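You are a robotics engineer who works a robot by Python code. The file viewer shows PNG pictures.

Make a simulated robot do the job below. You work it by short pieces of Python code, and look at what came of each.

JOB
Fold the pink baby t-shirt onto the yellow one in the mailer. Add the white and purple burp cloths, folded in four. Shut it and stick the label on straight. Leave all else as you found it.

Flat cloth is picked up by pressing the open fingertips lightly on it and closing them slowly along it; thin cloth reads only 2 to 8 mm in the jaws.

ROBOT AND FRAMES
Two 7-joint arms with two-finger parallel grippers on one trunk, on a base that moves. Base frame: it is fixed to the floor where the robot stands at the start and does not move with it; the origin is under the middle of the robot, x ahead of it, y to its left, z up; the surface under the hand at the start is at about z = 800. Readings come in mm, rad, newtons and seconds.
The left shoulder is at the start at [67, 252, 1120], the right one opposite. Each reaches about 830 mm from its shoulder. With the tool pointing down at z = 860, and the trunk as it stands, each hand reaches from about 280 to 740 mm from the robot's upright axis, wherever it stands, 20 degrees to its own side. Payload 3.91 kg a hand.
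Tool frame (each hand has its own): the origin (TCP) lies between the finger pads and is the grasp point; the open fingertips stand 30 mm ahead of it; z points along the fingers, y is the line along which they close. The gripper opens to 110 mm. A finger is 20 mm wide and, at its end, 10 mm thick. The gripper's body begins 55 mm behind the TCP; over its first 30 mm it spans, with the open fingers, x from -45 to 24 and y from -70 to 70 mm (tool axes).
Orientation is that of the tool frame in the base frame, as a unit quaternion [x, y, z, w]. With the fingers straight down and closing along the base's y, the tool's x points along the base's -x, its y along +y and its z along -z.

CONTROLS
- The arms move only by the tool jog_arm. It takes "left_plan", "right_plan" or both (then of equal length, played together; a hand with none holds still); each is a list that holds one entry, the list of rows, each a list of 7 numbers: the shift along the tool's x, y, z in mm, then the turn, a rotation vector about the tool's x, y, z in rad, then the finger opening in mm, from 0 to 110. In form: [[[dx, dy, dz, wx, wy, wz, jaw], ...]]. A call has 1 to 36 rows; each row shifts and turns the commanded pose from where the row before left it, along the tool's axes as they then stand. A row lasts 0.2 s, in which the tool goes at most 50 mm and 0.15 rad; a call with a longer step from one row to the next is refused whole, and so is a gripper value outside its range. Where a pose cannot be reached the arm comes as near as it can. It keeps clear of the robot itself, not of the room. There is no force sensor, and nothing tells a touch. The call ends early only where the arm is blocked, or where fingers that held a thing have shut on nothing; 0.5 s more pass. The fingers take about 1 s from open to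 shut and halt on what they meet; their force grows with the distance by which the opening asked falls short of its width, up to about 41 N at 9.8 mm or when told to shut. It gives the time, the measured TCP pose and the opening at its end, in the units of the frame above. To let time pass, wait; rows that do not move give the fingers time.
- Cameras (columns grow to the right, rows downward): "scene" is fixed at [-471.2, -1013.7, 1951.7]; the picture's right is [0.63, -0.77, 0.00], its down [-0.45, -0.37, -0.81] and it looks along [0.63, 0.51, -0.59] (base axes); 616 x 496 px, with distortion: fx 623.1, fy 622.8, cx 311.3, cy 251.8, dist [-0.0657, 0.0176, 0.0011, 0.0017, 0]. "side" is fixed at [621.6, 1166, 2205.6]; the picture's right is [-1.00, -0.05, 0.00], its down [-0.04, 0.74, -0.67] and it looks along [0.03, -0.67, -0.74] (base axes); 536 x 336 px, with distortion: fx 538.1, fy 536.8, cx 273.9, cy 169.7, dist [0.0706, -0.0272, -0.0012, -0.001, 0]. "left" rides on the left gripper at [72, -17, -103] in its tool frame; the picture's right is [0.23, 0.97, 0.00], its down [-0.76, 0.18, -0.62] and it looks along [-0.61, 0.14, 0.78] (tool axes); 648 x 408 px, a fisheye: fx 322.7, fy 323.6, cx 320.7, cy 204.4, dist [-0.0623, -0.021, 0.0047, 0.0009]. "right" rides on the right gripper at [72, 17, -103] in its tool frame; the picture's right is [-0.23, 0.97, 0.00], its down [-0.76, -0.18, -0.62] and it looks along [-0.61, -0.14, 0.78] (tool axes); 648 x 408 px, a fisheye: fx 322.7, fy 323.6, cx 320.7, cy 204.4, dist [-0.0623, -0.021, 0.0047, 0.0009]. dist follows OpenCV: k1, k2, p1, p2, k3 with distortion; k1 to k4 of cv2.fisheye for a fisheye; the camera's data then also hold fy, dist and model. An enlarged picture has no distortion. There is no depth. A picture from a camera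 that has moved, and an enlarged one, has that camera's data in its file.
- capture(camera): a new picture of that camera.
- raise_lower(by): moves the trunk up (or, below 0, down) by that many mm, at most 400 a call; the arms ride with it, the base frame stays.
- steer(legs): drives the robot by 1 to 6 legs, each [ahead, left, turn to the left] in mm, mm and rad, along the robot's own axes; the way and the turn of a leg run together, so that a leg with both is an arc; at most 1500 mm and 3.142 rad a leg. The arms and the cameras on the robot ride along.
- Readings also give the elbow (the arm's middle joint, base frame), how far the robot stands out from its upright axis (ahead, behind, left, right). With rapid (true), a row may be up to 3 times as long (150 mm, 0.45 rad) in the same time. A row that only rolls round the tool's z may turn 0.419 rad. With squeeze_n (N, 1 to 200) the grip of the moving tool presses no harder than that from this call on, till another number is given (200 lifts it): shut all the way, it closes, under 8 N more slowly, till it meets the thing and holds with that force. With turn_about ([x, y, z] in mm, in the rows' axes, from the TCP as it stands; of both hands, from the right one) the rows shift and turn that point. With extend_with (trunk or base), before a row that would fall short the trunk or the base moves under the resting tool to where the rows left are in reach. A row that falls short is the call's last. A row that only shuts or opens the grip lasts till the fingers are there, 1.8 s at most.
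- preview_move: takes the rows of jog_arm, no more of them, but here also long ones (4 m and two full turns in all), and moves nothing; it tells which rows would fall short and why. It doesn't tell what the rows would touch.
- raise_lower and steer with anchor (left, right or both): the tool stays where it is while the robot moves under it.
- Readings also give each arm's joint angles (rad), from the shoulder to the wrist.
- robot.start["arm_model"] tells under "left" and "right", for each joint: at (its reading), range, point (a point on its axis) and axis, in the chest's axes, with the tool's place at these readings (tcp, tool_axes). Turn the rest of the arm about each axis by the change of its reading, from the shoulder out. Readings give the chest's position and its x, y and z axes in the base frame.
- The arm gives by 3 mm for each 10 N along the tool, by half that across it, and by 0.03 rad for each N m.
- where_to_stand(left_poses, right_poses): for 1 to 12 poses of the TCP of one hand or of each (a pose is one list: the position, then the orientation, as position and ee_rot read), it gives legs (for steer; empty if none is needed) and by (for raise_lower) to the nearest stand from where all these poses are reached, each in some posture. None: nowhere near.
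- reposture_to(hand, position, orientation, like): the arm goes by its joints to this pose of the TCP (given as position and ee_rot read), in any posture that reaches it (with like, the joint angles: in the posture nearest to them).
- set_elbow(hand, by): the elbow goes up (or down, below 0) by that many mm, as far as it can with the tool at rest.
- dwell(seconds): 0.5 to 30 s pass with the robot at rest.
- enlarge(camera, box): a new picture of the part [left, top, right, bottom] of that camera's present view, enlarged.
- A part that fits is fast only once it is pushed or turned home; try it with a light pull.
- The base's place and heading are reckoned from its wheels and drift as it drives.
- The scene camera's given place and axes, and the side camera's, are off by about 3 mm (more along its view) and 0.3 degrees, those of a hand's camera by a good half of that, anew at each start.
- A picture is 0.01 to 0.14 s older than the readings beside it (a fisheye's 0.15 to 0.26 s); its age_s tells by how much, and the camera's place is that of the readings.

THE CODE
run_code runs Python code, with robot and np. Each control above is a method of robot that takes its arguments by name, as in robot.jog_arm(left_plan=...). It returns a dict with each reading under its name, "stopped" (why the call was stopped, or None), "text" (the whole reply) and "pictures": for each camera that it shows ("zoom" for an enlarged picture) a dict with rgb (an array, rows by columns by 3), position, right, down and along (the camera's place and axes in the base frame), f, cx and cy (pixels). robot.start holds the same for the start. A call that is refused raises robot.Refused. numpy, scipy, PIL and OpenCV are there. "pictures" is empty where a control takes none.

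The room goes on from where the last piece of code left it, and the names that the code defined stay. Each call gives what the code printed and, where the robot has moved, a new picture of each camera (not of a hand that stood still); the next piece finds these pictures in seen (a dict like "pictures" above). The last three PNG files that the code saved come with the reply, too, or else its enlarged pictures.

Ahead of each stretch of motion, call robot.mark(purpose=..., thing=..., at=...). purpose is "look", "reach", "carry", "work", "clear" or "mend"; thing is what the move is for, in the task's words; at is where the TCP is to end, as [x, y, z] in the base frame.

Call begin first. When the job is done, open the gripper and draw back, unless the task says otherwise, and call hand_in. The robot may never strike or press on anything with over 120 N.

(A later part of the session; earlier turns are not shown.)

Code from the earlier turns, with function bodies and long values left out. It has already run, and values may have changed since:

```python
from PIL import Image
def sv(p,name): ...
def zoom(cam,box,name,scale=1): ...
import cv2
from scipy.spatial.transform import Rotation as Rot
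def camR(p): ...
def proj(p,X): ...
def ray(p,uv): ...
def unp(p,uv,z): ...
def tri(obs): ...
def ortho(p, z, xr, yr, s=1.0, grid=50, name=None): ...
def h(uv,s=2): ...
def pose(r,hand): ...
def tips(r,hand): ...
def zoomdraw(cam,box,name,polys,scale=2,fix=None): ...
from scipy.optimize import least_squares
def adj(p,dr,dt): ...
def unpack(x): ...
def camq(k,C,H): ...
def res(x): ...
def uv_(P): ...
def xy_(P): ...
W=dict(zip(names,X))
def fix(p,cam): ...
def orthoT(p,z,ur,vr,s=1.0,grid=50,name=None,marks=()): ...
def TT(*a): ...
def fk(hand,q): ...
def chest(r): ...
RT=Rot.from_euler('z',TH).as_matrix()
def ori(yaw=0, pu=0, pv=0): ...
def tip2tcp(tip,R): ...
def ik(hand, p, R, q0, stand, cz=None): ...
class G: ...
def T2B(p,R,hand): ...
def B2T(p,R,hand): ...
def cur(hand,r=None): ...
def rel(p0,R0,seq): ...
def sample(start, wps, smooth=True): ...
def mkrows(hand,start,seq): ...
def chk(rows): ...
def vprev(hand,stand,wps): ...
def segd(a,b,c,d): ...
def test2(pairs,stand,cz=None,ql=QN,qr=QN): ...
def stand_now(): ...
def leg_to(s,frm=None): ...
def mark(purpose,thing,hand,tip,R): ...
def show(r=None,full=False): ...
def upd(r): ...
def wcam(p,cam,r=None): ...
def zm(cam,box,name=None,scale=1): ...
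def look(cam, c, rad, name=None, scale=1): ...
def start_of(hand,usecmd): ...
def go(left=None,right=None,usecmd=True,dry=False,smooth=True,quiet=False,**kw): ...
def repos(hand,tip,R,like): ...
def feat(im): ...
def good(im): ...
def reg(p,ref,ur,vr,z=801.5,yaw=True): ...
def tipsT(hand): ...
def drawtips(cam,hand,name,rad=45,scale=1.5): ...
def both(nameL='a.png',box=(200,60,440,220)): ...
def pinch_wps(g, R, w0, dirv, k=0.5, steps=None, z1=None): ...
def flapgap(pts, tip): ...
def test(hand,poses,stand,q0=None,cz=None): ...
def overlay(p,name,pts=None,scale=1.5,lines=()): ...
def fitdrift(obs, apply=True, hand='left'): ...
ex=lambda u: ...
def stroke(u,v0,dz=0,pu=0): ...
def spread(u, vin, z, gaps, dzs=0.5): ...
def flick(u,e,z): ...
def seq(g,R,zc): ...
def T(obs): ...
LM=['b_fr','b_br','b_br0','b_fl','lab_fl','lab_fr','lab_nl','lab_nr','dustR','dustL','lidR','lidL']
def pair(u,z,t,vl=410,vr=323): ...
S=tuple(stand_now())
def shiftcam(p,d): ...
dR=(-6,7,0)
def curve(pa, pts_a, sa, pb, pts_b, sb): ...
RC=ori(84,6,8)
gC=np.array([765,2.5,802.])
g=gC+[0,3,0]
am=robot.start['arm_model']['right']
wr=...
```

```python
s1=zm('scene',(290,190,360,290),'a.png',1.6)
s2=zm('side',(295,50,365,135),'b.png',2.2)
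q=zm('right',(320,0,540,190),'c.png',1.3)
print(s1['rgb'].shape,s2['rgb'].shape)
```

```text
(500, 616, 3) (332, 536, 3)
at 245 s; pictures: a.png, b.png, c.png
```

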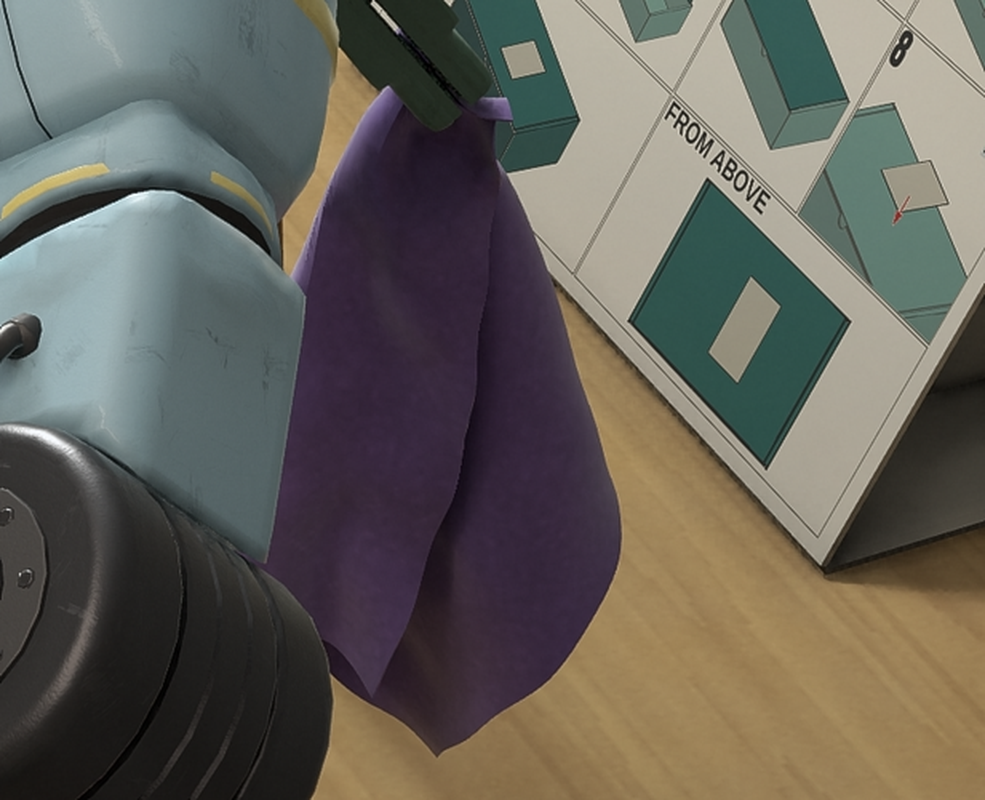

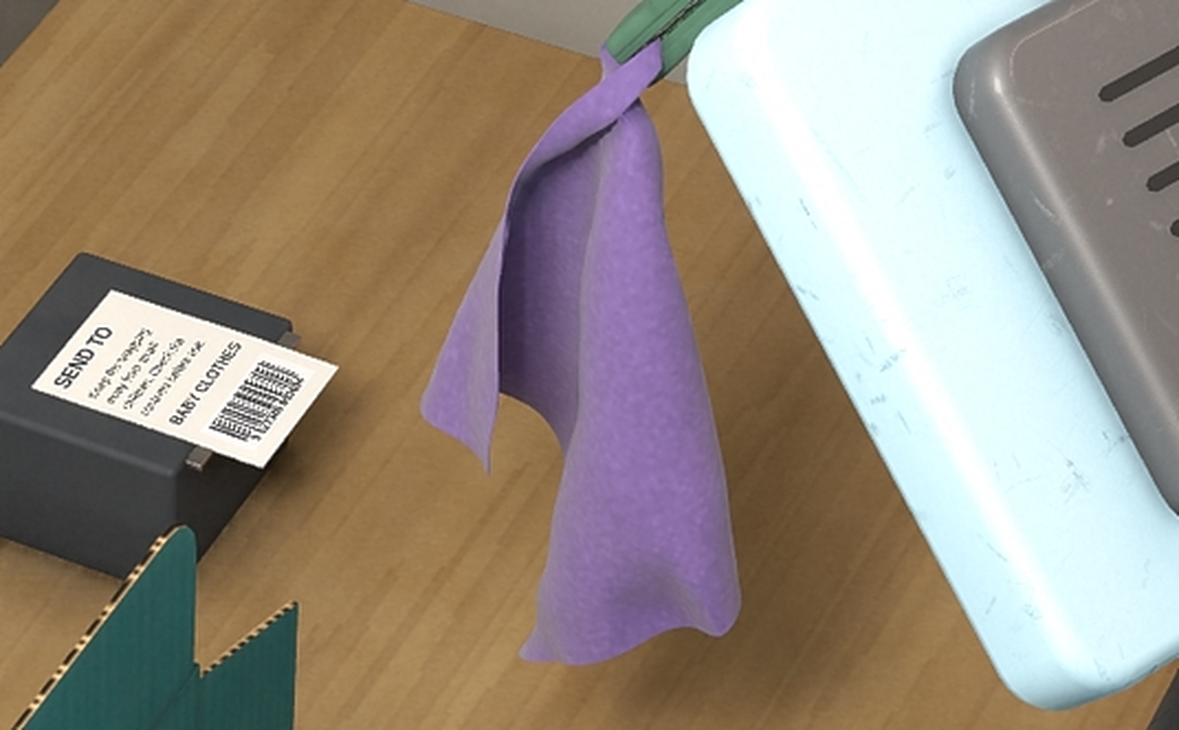

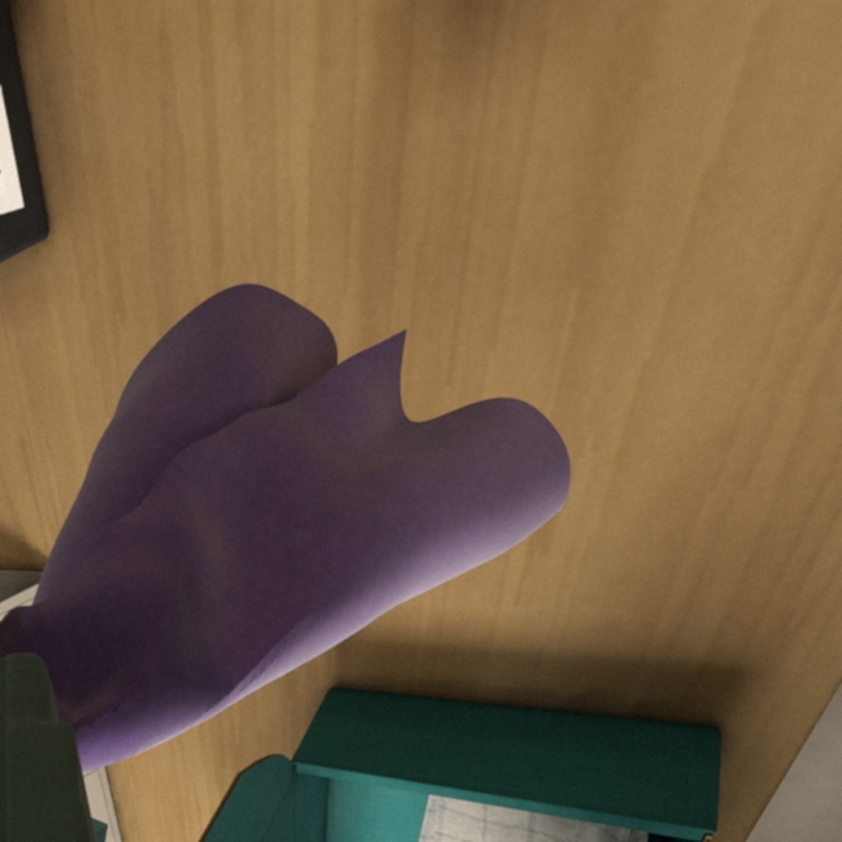

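```python
Q=shiftcam(q,dR)
print('A',T([(s1,h((373,696),1.6)),(Q,h((406,330),1.3))]))
print('D',T([(s1,h((438,756),1.6)),(s2,h((520,657),2.2))]))
print('far lobe',T([(s1,h((621,540),1.6)),(s2,h((421,408),2.2))]),T([(s1,h((610,580),1.6)),(Q,h((240,285),1.3))]))
print('near lobe',T([(s2,h((738,615),2.2)),(Q,h((568,470),1.3))]))
Ct=cur('right')[0]+dR
for z in range(900,1010,10):
    X=uv_(unp(s2,h((489,472),2.2),z))[0]; print(X.round(0),np.linalg.norm(X-Ct).round(0))
pl=wcam(robot.capture(camera='left')['pictures']['left'],'left'); print(proj(pl,xy_(np.array([[560,0,950.],[600,0,950]]))))
s1b=zm('scene',(290,190,360,290),'a.png',1.6); s2b=zm('side',(295,50,365,135),'b.png',2.2)
```

```text
A (array([529.,  -6., 968.]), array([2.1, 2.1]))
D (array([570.,  27., 905.]), array([0.6, 0.6]))
far lobe (array([627.,   4., 994.]), array([3.2, 3.2])) (array([ 581.,  -38., 1012.]), array([15.3, 15.3]))
near lobe (array([474.,  40., 979.]), array([1.5, 1.5]))
[630. -76. 900.] 304.0
[626. -65. 910.] 291.0
[622. -55. 920.] 278.0
[617. -44. 930.] 266.0
[613. -33. 940.] 254.0
[609. -22. 950.] 242.0
[605. -12. 960.] 231.0
[600.  -1. 970.] 220.0
[596.  10. 980.] 210.0
[592.  20. 990.] 200.0
[ 587.   31. 1000.] 191.0
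[[339.7728 404.3757]
 [364.0841 404.4401]]
at 245 s; pictures: a.png, b.png
```

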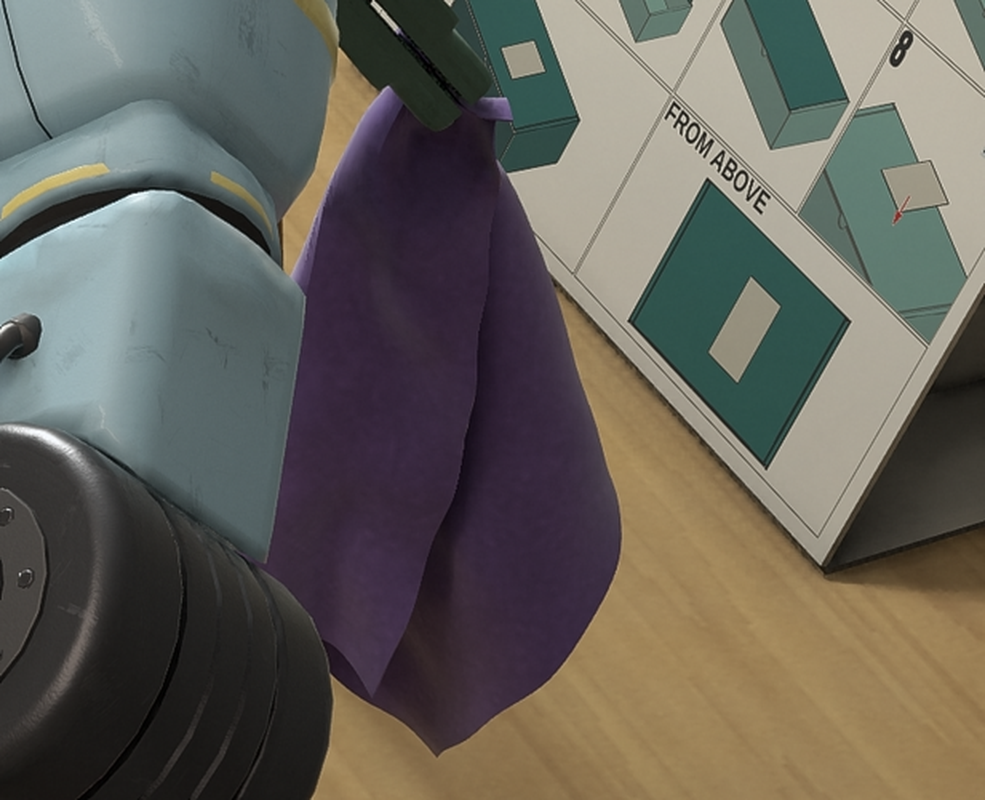

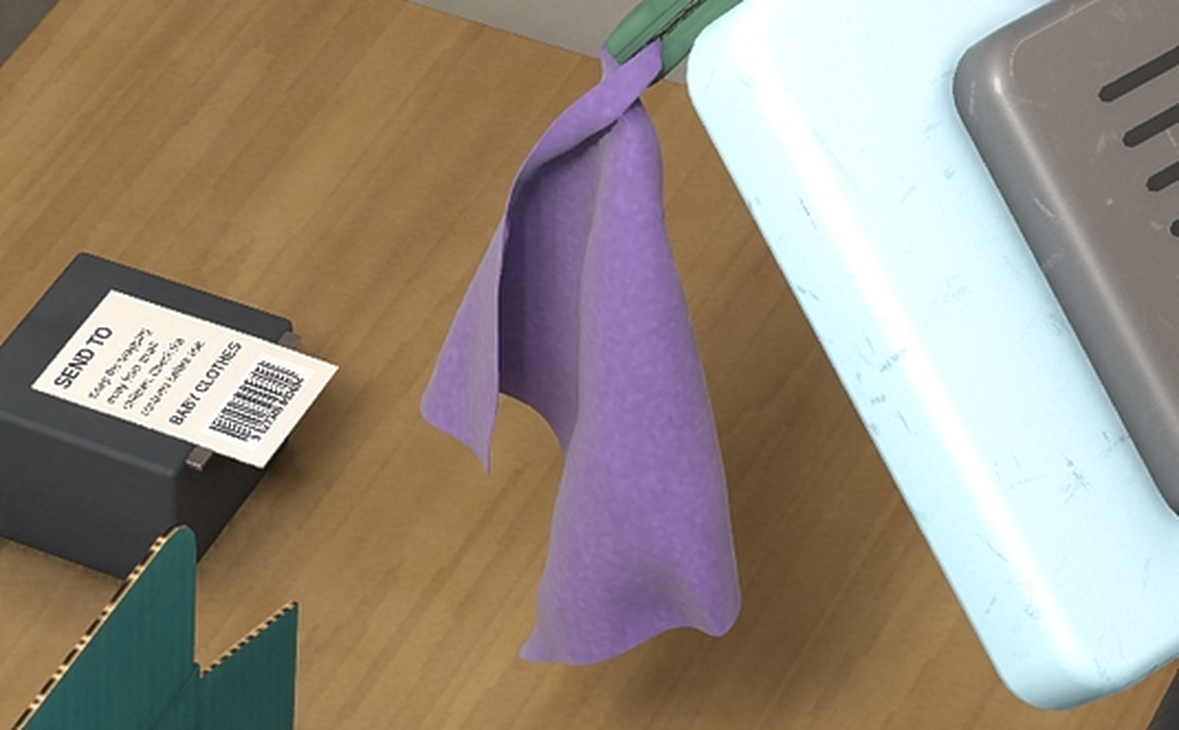

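```python
print(G.last['text'][:1500])
def rz(a): return Rot.from_euler('z',a,degrees=True).as_matrix()
S2=(50,-130,0)
qr=np.array(G.last['right_joint angles']); ql=np.array(G.last['left_joint angles'])
for tilt in (35,20,10,0):
    test('right',[(np.array([600,-230,1185.]),rz(-110)@ori(90,tilt,5))],S2,q0=qr)
for az in (-20,-35):
    test('left',[(np.array([480,-170,968.]),rz(az)@ori(0,90,0)),(np.array([570,-215,968.]),rz(az)@ori(0,90,0)),(np.array([470,-170,1030.]),rz(az)@ori(0,50,0)),(np.array([430,-160,1060.]),rz(az)@ori(0,15,0))],S2,q0=ql)
```

```text
t: 241.1
left_position: [580.0, 183.8, 960.1]
left_ee_rot: [0.849, 0.528, -0.021, 0.013]
left_grip_width: 30.2
left_joint angles: [2.225, 0.929, -1.646, 2.34, 1.688, -1.492, -0.182]
left_elbow: [639.2, 496.0, 1155.1]
right_position: [492.0, -244.4, 1209.6]
right_ee_rot: [-0.502, 0.811, -0.229, 0.195]
right_grip_width: 1.7
right_joint angles: [2.653, 0.949, -1.449, 2.053, 1.646, -1.606, -0.419]
right_elbow: [172.0, -395.9, 1245.0]
right joints allow a turn about the tool's z of: [3.316, -2.443]
trunk travel left (down, up): [-385.0, 129.0]
robot x, y, heading: [164.4, 165.6, -0.441]
stands out: [500.0, 300.0, 570.0, 570.0]
chest position: [210.3, 145.3, 1130.5]
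chest axes: [[0.7973, -0.3764, -0.4718], [0.4269, 0.9043, 0.0], [0.4266, -0.2014, 0.8817]]
right [ 600. -230. 1185.] [ 2.86 -0.25 -2.52  0.8   2.42 -1.96  0.88] err 8 0.07 elbow [ 356. -284. 1332.] lid gap [598. 429. 423.]
right [ 600. -230. 1185.] [ 2.8  -0.04 -2.12  0.87  2.22 -1.96  1.04] err 0 0.00 elbow [ 374. -344. 1331.] lid gap [640. 477. 442.]
right [ 600. -230. 1185.] [ 2.68  0.15 -1.74  1.02  1.99 -1.96  1.21] err 0 0.00 elbow [ 392. -401. 1309.] lid gap [676. 511. 444.]
right [ 600. -230. 1185.] [ 2.67  0.27 -1.67  1.17  2.   -1.83  1.27] err 0 0.00 elbow [ 389. -443. 1304.] lid gap [707. 540. 444.]
left [ 480. -170.  968.] [ 1.55  0.28 -1.77  2.33 -0.61 -1.72  1.46] err 0 0.00 elbow [399. 187. 953.] lid gap [192. 192. 383.]
left [ 570. -215.  968.] [ 1.62  0.22 -1.67  2.03 -0.47 -1.48  1.54] err 0 0.00 elbow [414. 165. 974.] lid gap [180. 180. 394.]
left [ 470. -170. 1030.] [ 1.89  0.16 -1.25  2.33  0.71 -1.96  1.46] err 0 0.00 elbow [ 447.  146. 1070.] lid gap [153. 153. 386.]
left [ 430. -160. 1060.] [ 2.11  0.11 -1.12  1.99  1.53 -1.96  1.48] err 0 0.00 elbow [ 450.  132. 1147.] lid gap [176. 176. 392.]
left [ 480. -170.  968.] [ 1.24  0.5  -1.45  2.4  -0.59 -1.15  1.24] err 0 0.00 elbow [327. 255. 897.] lid gap [264. 264. 364.]
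left [ 570. -215.  968.] [ 1.36  0.37 -1.38  2.08 -0.47 -0.98  1.3 ] err 0 0.00 elbow [366. 215. 917.] lid gap [225. 223. 350.]
left [ 470. -170. 1030.] [ 1.74  0.26 -1.11  2.38  0.72 -1.79  1.12] err 0 0.00 elbow [ 433.  181. 1029.] lid gap [159. 159. 373.]
left [ 430. -160. 1060.] [ 2.05  0.12 -1.06  2.01  1.51 -1.96  1.2 ] err 0 0.00 elbow [ 451.  137. 1129.] lid gap [165. 165. 391.]
at 245 s; pictures: none, as the robot has not moved
```

```python
def vprev2(stand,pairs,short=True):
    x,y,hd=G.last['robot x, y, heading']; Rb=Rot.from_euler('z',hd).as_matrix(); Rs=Rot.from_euler('z',stand[2],degrees=True).as_matrix()
    pl={}
    for i,hand in enumerate(('left','right')):
        seq=[(Rb@Rs.T@(tip2tcp(np.array(p[i][0],float),p[i][1])-np.array([stand[0],stand[1],0]))+np.array([x,y,0]),Rb@Rs.T@p[i][1],0. if hand=='right' else 30.) for p in pairs]
        pl[hand+'_plan']=[rel(*pose(G.last,hand),seq)]
    r=robot.preview_move(**pl); print(r['text'][:900]); return r
Z=(0,0,0)
def dirv(a): return np.array([np.cos(np.radians(a)),np.sin(np.radians(a)),0.])
pre=(((400,190,950),ori(-50,0,0)),((520,-170,1000),ori(90,10,0)))
for az in (-15,-25,-35):
    c=np.array([465,0,810.]); d=dirv(az)
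    for yr in (100,):
        print('first',az,yr)
        vprev2(Z,[pre,((c-92*d+[0,0,100],rz(az)@ori(0,5,0)),(c+92*d+[0,0,100],rz(az)@ori(yr,0,0))),((c-92*d,rz(az)@ori(0,5,0)),(c+92*d,rz(az)@ori(yr,0,0)))])
    print('second',az); e=dirv(az+90)
    vprev2(Z,[pre,((c+43*e+[0,0,80],rz(az)@ori(-90,0,-5)),(c-43*e+[0,0,80],rz(az)@ori(90,0,6))),((c+43*e,rz(az)@ori(-90,0,-5)),(c-43*e,rz(az)@ori(90,0,6)))])
```

```text
first -15 100
every row is in reach
second -15
every row is in reach
first -25 100
every row is in reach
second -25
every row is in reach
first -35 100
every row is in reach
second -35
every row is in reach
at 245 s; pictures: scene, side
```

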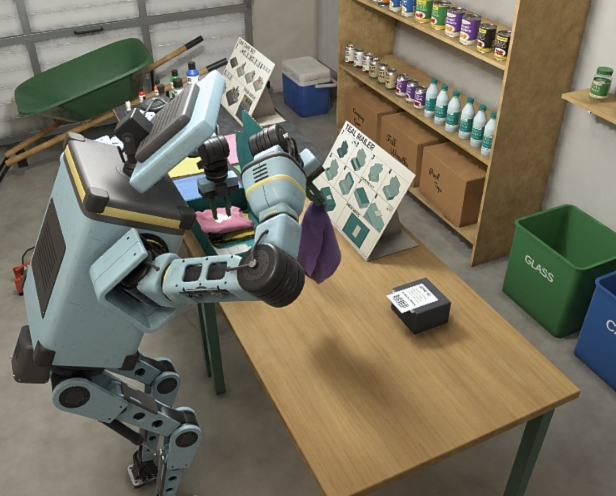

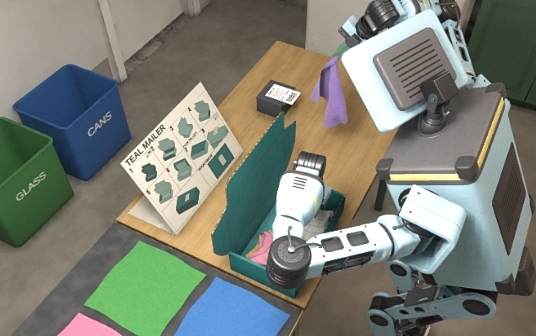

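```python
S=(60,-200,0)
robot.mark(purpose='carry',thing='purple burp cloth',at=[float(x) for x in np.round(xy_(np.array([530,-430,1210.])),1)])
r=upd(robot.steer(legs=[leg_to(S)])); G.cmd={k:(*pose(r,k),v[2]) for k,v in G.cmd.items()}
show(r)
pl=wcam(robot.capture(camera='left')['pictures']['left'],'left'); pr=wcam(robot.capture(camera='right')['pictures']['right'],'right')
overlay(pl,'a.png',LM,2); overlay(pr,'b.png',LM,2)
```

```text
left tip [428.5 -15.7 929.9] z [-0.002 -0.051 -0.999] y [ 0.999 -0.034 -0.001] jaw 30.2 q [ 2.22  0.93 -1.65  2.34  1.69 -1.49 -0.18]
right tip [ 541.7 -438.7 1184.7] z [ 0.568  0.063 -0.821] y [-0.823  0.06  -0.565] jaw 1.7 q [ 2.65  0.95 -1.45  2.05  1.65 -1.61 -0.42]
t 249.5 stand [  59.6 -199.5   -1. ] chest [18.3, -228.9, 1130.6]
at 250 s; pictures: scene, right, left, side, a.png, b.png
```

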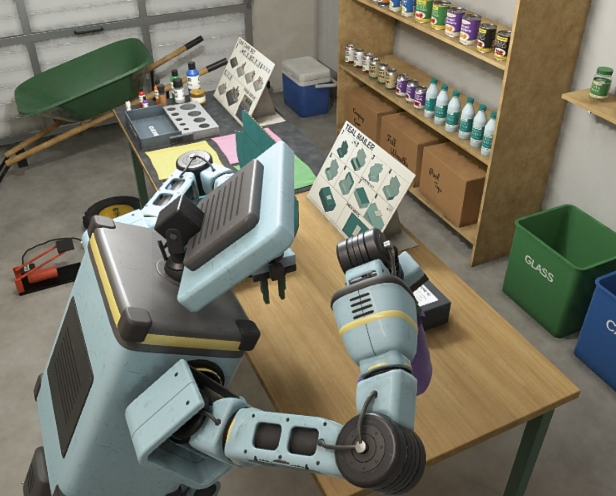

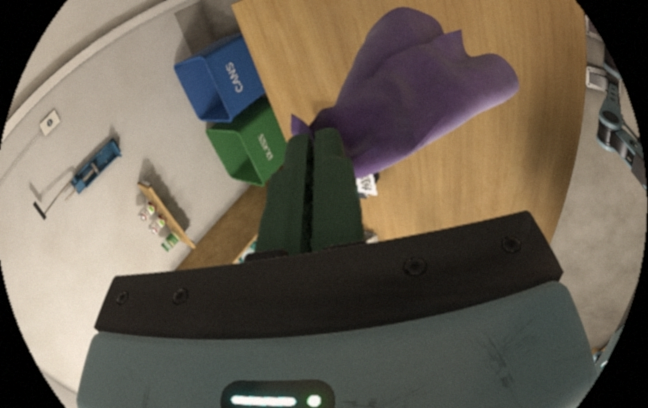

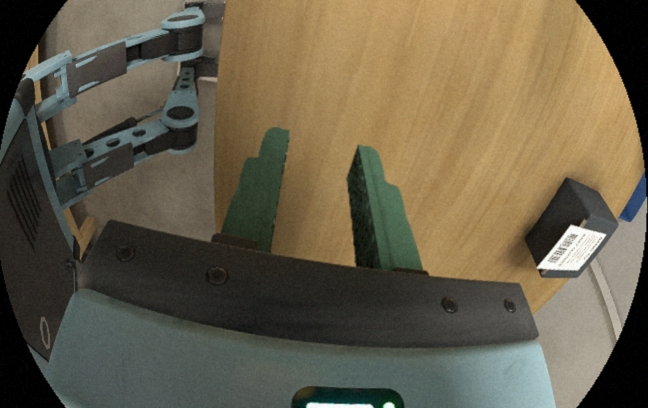

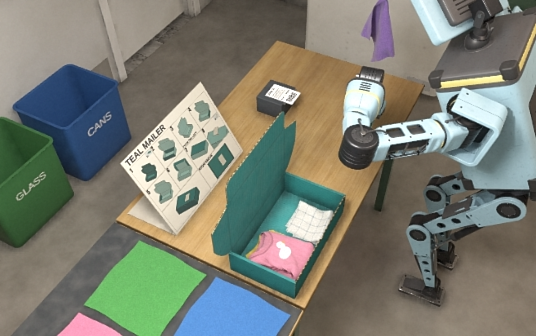

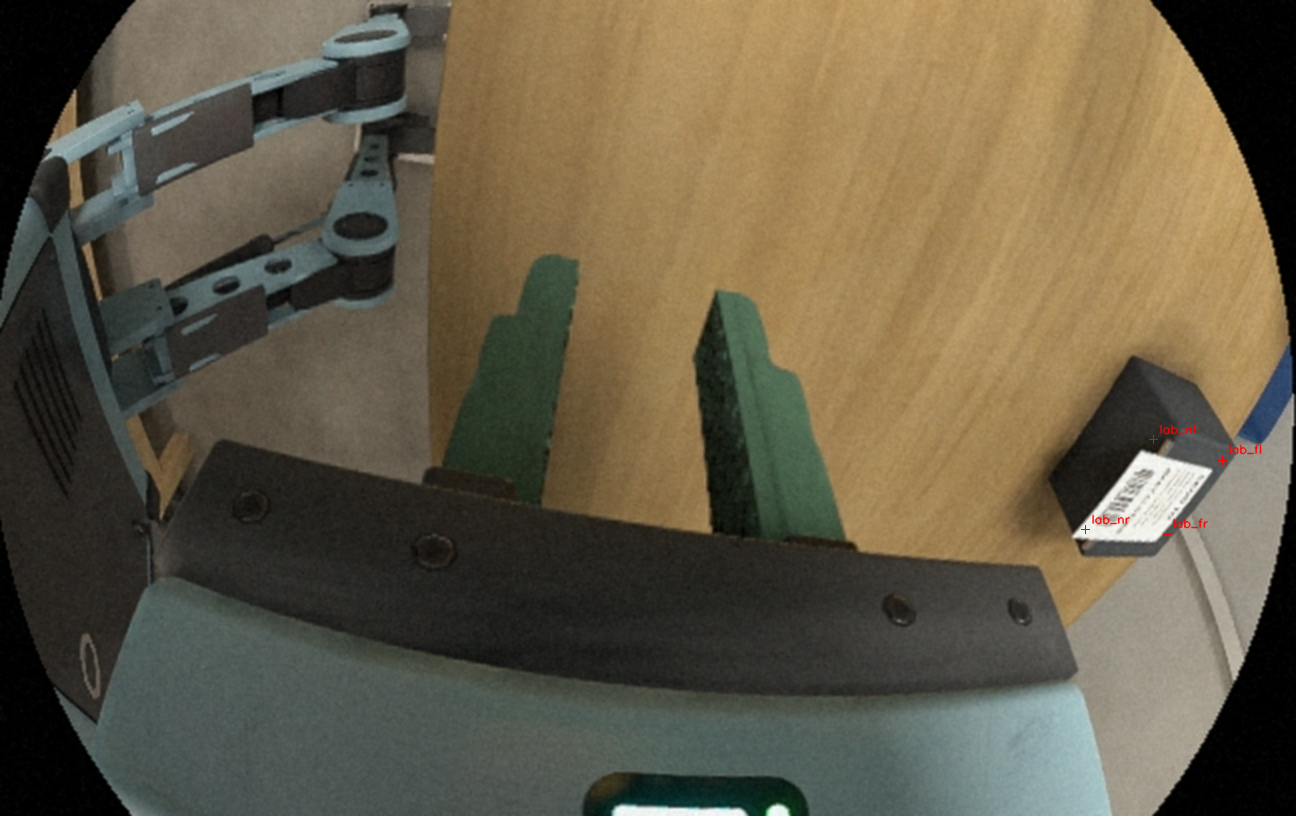

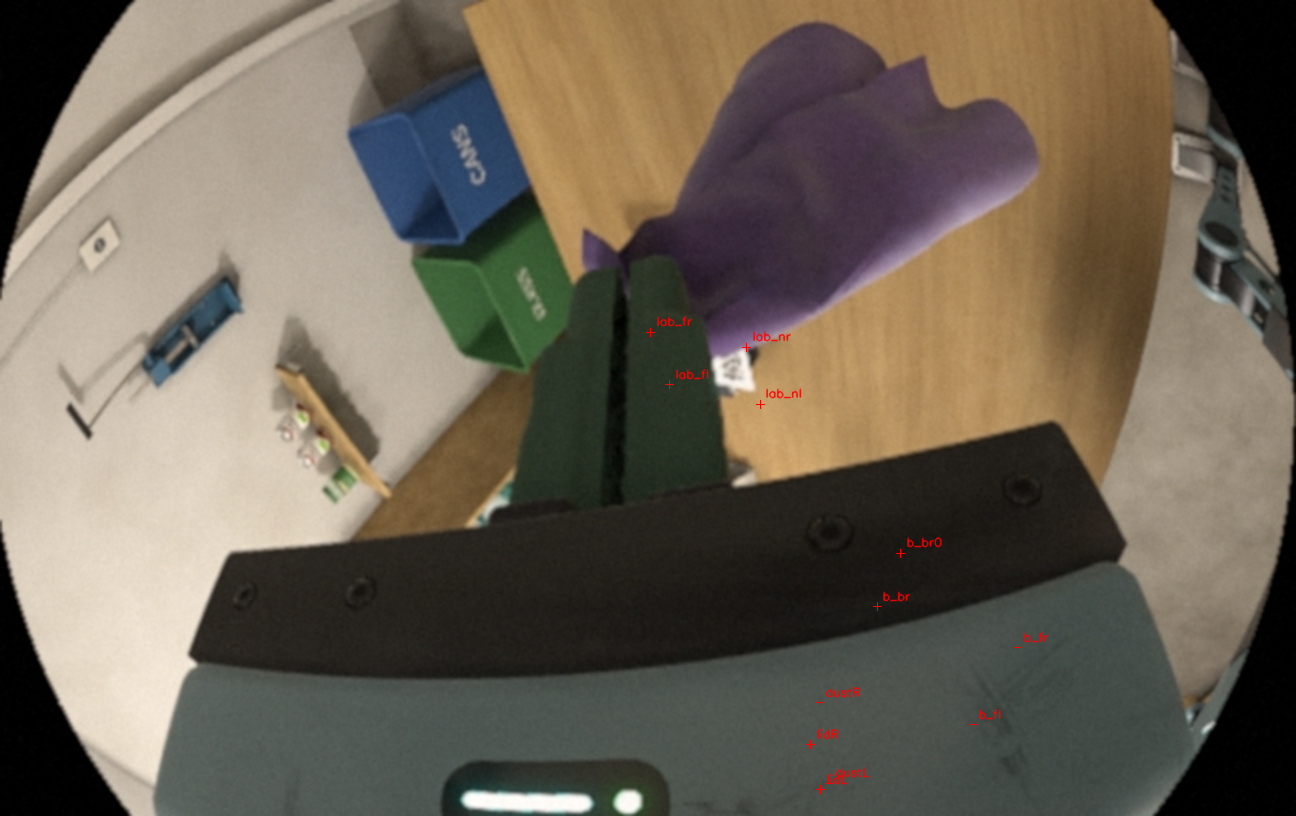

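```python
z1=zm('left',(510,165,630,290)); overlay(z1,'a.png',LM,1.4)
z2=look('side',(787,-100,874),90); overlay(z2,'b.png',LM,1.6)
z3=zm('right',(205,0,265,40)); overlay(z3,'c.png',LM,1)
print(W.keys(),G.piv)
```

```text
dict_keys(['lab_fl', 'lab_fr', 'lab_nl', 'lab_nr', 'hemR', 'hemL', 'slvRlow', 'slvRtip', 'pitR', 'pitL', 'slvLlow', 'slvLtip', 'neckL', 'neckR', 'w_fr', 'w_fl', 'w_nl', 'b_fr', 'b_br', 'b_br0', 'b_fl', 'dustR', 'dustL', 'lidR', 'lidL']) [ 560. -265.    0.]
at 253 s; pictures: a.png, b.png, c.png
```

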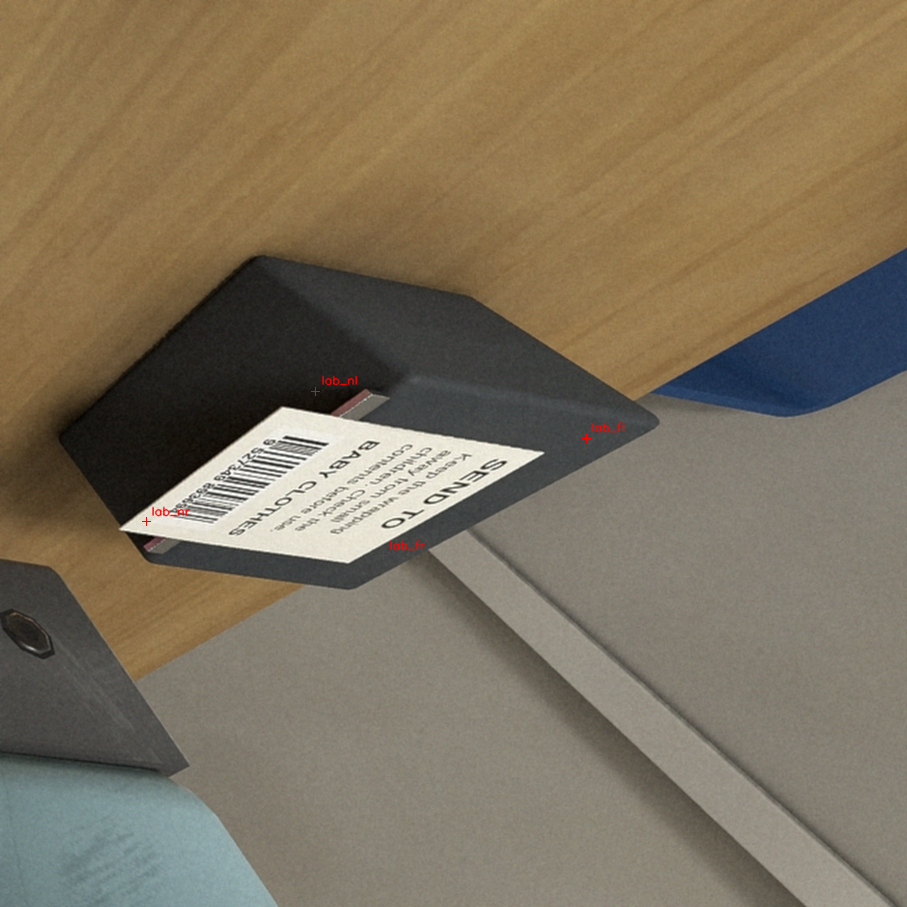

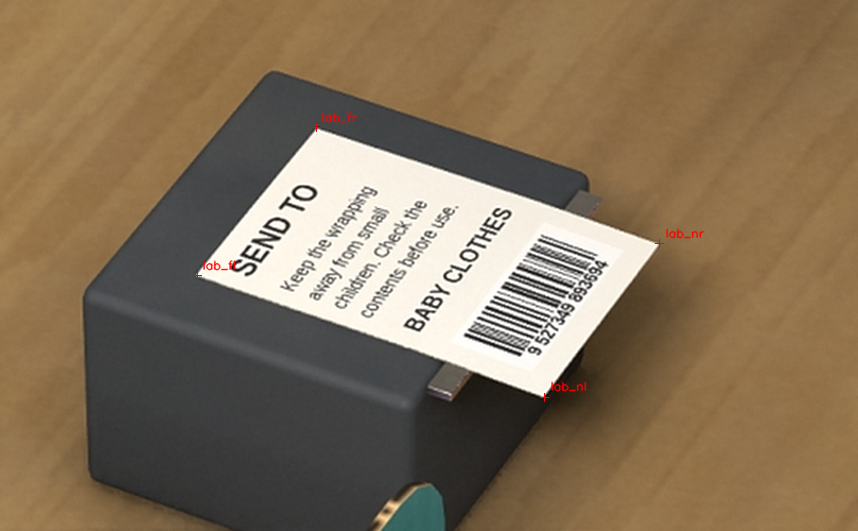

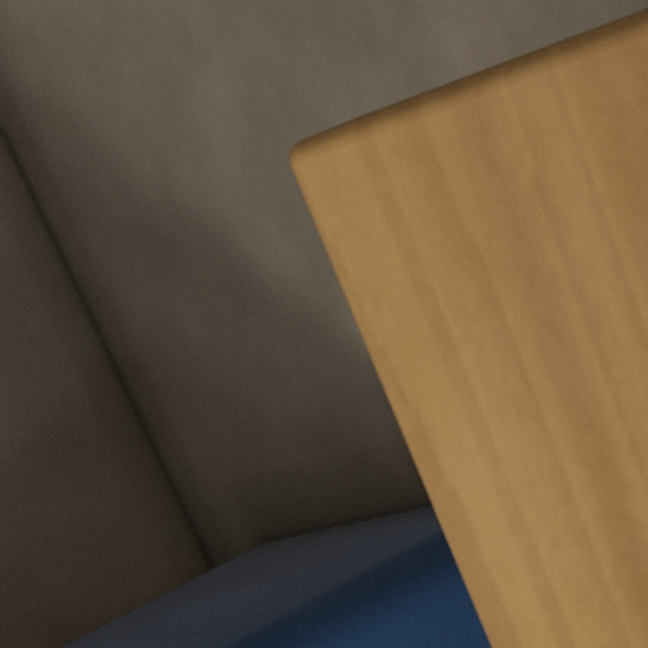

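```python
def fitdrift2(obs,edges=(),apply=True):
    def cam(p,x):
        Rz=Rot.from_euler('z',x[3]/500).as_matrix(); piv=xy_(G.piv)
        return adj(p,np.array([0,0,x[3]/500]),Rz@(p['position']-piv)+piv+RT@x[:3]-p['position'])
    def f(x):
        out=[]
        for p,n,uv,s in obs:
            q=cam(p,x); d=np.linalg.norm(W[n]-q['position']); out+=list((proj(q,W[n])-h(uv,s))*d/q['f'])
        for p,uv,s,u0 in edges:
            out.append(uv_(unp(cam(p,x),h(uv,s),799))[0][0]-u0)
        return np.r_[out,x[2]*0.5]
    s=least_squares(f,np.zeros(4)); x=s.x; print('corr',x.round(2),'res',s.fun.round(1))
    if apply: G.D=G.D-np.array([x[0],x[1],x[3]/500]); print('D',G.D)
fitdrift2([(z1,'lab_nl',(279,407),1.4),(z1,'lab_nr',(119,528),1.4),(z1,'lab_fl',(545,452),1.4),(z1,'lab_fr',(350,563),1.4)],[(pl,(429,330),2,342),(pl,(448,30),2,342),(pl,(432,450),2,342)])
show(); S=tuple(stand_now())
```

```text
corr [3.23 9.15 1.78 1.94] res [ 0.3 -0.8  0.2  1.2 -1.1 -0.5  1.   0.5  0.2 -0.2  0.3  0.9]
D [ 2.3889 -9.4917 -0.0076]
left tip [430.7  -7.1 929.9] z [-0.002 -0.051 -0.999] y [ 1.    -0.03  -0.001] jaw 30.2 q [ 2.22  0.93 -1.65  2.34  1.69 -1.49 -0.18]
right tip [ 545.5 -429.6 1184.7] z [ 0.568  0.065 -0.821] y [-0.823  0.056 -0.565] jaw 1.7 q [ 2.65  0.95 -1.45  2.05  1.65 -1.61 -0.42]
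t 249.5 stand [  62.5 -192.3   -0.8] chest [18.3, -228.9, 1130.6]
at 253 s; pictures: none, as the robot has not moved
```

```python
RRc=rz(-130)@ori(90,10,3); Cc=np.array([600,-265,1175.])
RLa=rz(-40)@ori(0,80,0)
wr=[(np.array([580,-340,1182.]),rz(-65)@ori(90,15,4),0,9),(Cc,RRc,0,10)]
wl=[(np.array([455,-70,955.]),rz(-62)@ori(0,32,0),28,9),(np.array([525,-170,968.]),RLa,26,10)]
test('right',[(w[0],w[1]) for w in wr],S,q0=G.last['right_joint angles']); test('left',[(w[0],w[1]) for w in wl],S,q0=G.last['left_joint angles'])
r=go(left=wl,right=wr,dry=True)
```

```text
right [ 580. -340. 1182.] [ 2.7   0.38 -1.65  1.44  1.88 -1.9   0.59] err 0 0.00 elbow [ 384. -545. 1308.] lid gap [783. 594. 550.]
right [ 600. -265. 1175.] [ 2.69  0.04 -1.83  0.92  2.14 -1.96  1.53] err 0 0.00 elbow [ 401. -434. 1309.] lid gap [703. 537. 475.]
left [455. -70. 955.] [ 2.1   1.06 -1.52  2.46  1.45 -1.08  0.38] err 1 0.00 elbow [ 326.  332. 1128.] lid gap [265. 235. 260.]
left [ 525. -170.  968.] [ 1.2   0.76 -1.16  2.46 -0.09 -0.92  1.04] err 2 0.00 elbow [315. 265. 930.] lid gap [276. 262. 323.]
left 19 rows, max step (np.float64(14.4), np.float64(0.092))
right 19 rows, max step (np.float64(13.6), np.float64(0.127))
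left hand would fall short: row 12, 13, 14, 15, 16 (row 12: joint 4 at its end (1 is at the shoulder); short by 6.0 mm and 0.07 rad; another posture of the arm reaches the last pose; with extend_with the robot looks for a place from which the rows are in reach)
at 253 s; pictures: scene, side
```

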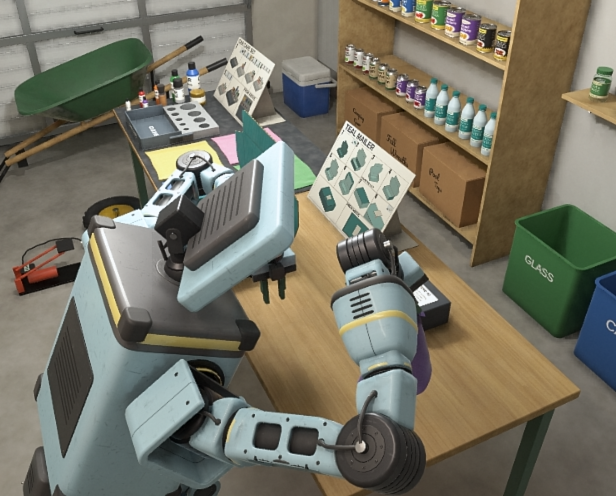

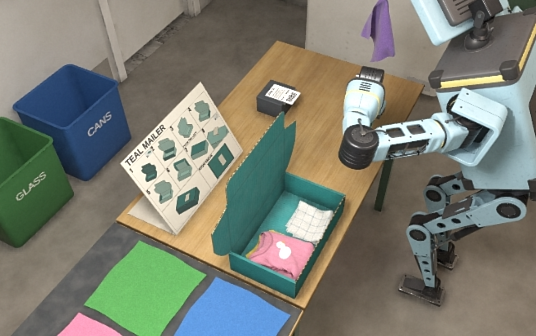

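```python
RRc=ori(-40,8,0); Cc=np.array([640,-300,1175.])
RLa=rz(-42)@ori(0,68,0)
wr=[(np.array([600,-360,1182.]),ori(28,20,0),0,9),(Cc,RRc,0,10)]
wl=[(np.array([500,-95,950.]),rz(-64)@ori(0,28,0),28,9),(np.array([582,-208,985.]),RLa,26,10)]
test('right',[(w[0],w[1]) for w in wr],S,q0=G.last['right_joint angles']); test('left',[(w[0],w[1]) for w in wl]+[(np.array([655,-278,960.]),RLa)],S,q0=G.last['left_joint angles'])
r=go(left=wl,right=wr,dry=True)
r=go(left=wl+[(np.array([655,-278,960.]),RLa,26,4)],right=wr+[(Cc,RRc,0,4)],dry=True)
```

```text
right [ 600. -360. 1182.] [ 2.65  0.58 -1.56  1.6   1.78 -1.7   0.54] err 0 0.00 elbow [ 369. -605. 1284.] lid gap [795. 648. 569.]
right [ 640. -300. 1175.] [ 2.63  0.27 -1.67  1.12  1.94 -1.76  1.56] err 0 0.00 elbow [ 404. -508. 1294.] lid gap [759. 596. 511.]
left [500. -95. 950.] [ 2.12  0.89 -1.54  2.26  1.5  -1.13  0.3 ] err 0 0.00 elbow [ 370.  294. 1133.] lid gap [221. 200. 254.]
left [ 582. -208.  985.] [ 1.6   0.63 -1.26  2.26  0.38 -1.02  0.98] err 0 0.00 elbow [395. 227. 999.] lid gap [196. 191. 313.]
left [ 655. -278.  960.] [ 1.63  0.39 -1.3   1.87  0.36 -0.88  0.92] err 0 0.00 elbow [427. 153. 992.] lid gap [170. 170. 350.]
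left 19 rows, max step (np.float64(14.3), np.float64(0.079))
right 19 rows, max step (np.float64(11.8), np.float64(0.12))
every row is in reach
left 23 rows, max step (np.float64(29.8), np.float64(0.079))
right 23 rows, max step (np.float64(11.8), np.float64(0.12))
every row is in reach
at 253 s; pictures: scene, side
```

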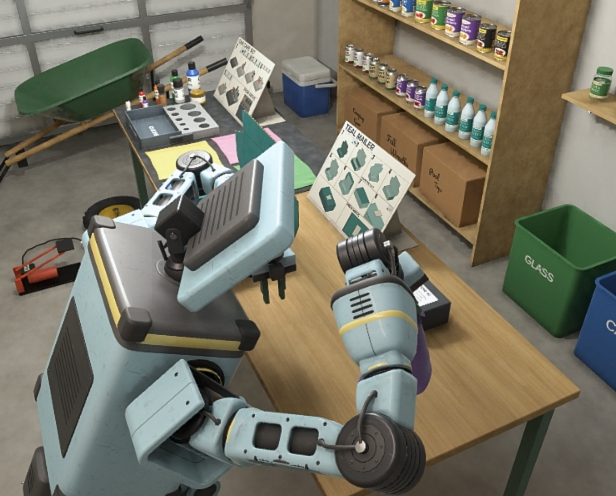

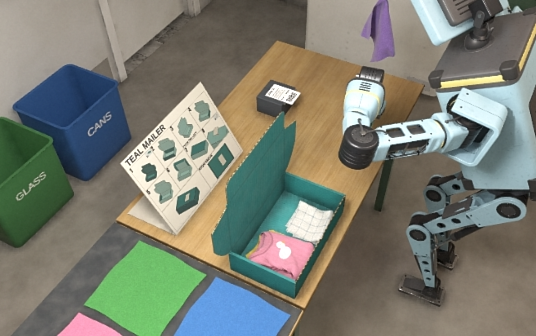

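```python
RRc=ori(-40,1,-6)
wr=[(np.array([600,-360,1182.]),ori(28,16,-3),0,9),(Cc,RRc,0,10)]
r=go(left=wl,right=wr,dry=True)
if 'every row' in r['text']:
    mark('reach','purple burp cloth','left',np.array([655,-278,960.]),RLa)
    r=go(left=wl,right=wr)
    print(r['left_elbow'],uv_(np.array(r['left_elbow'])))
```

```text
left 19 rows, max step (np.float64(14.3), np.float64(0.079))
right 19 rows, max step (np.float64(12.0), np.float64(0.121))
every row is in reach
left tip [ 581.3 -209.   985.6] z [ 0.69  -0.621 -0.372] y [0.669 0.743 0.   ] jaw 27.4 q [ 1.76  0.66 -1.43  2.26  0.35 -0.96  1.13]
right tip [ 639.4 -301.3 1175.5] z [ 0.021 -0.103 -0.994] y [ 0.642  0.764 -0.066] jaw 1.7 q [ 2.61  0.13 -1.7   0.89  1.94 -1.92  1.45]
t 257.0 stand [  62.4 -192.5   -0.8] chest [17.5, -229.5, 1129.9]
left meas-cmd [-0.7 -1.   0.6] [-0.002 -0.002 -0.   ]
right meas-cmd [-0.7 -1.3  0.5] [ 0.001 -0.004  0.001]
[465.9, 31.0, 1038.9] [ 409.1476  224.9934 1038.9   ]
at 257 s; pictures: scene, right, left, side
```

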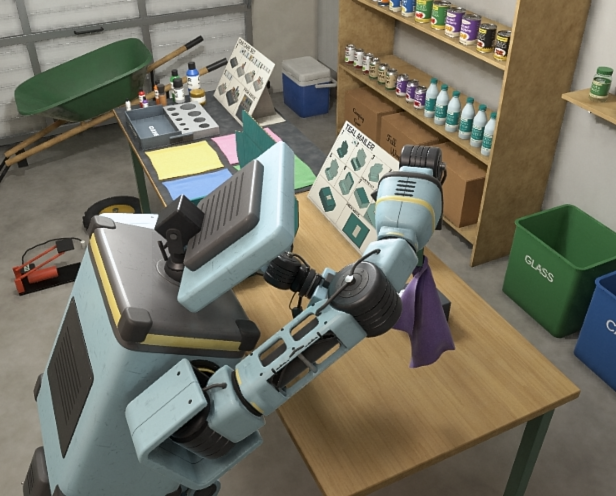

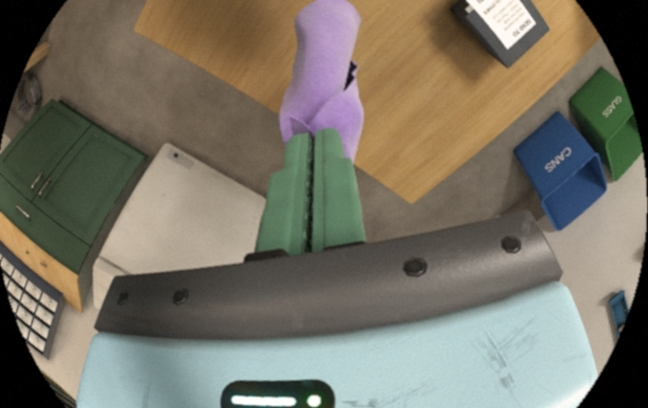

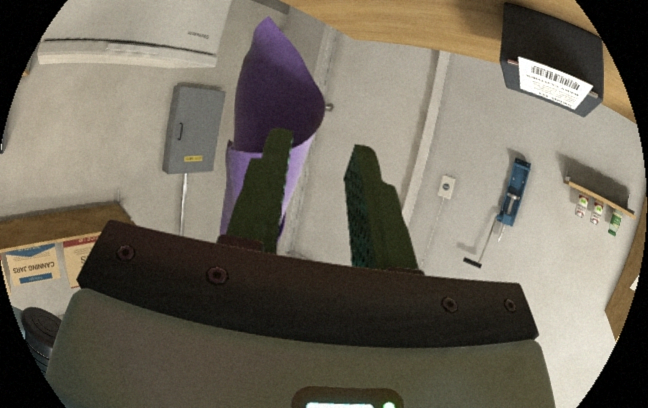

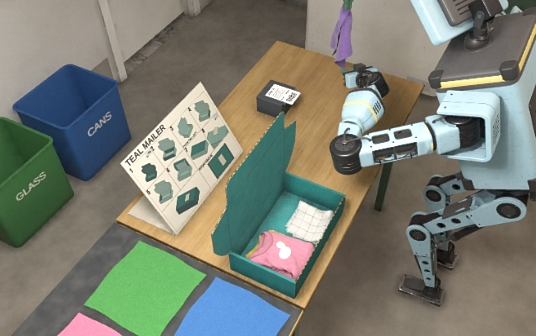

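```python
import time; time.sleep(2.5)
s1=zm('scene',(385,255,470,375)); s2=zm('side',(315,5,375,75)); zl=zm('left',(190,0,370,260)); zr=zm('right',(255,0,405,170))
def mos(ps,name,hh=760):
    ims=[cv2.resize(p['rgb'],None,fx=hh/p['rgb'].shape[0],fy=hh/p['rgb'].shape[0],interpolation=cv2.INTER_LANCZOS4) for p in ps]
    Image.fromarray(np.hstack(ims)).save(name); print([(round(hh/p['rgb'].shape[0],3),i.shape[1]) for p,i in zip(ps,ims)])
Image.fromarray(s1['rgb']).resize((int(616*1.6),800),Image.LANCZOS).save('a.png')
Image.fromarray(s2['rgb']).resize((int(536*2.2),int(332*2.2)),Image.LANCZOS).save('b.png')
mos([zl,zr],'c.png',778)
```

```text
[(1.201, 778), (1.201, 778)]
at 261 s; pictures: a.png, b.png, c.png
```

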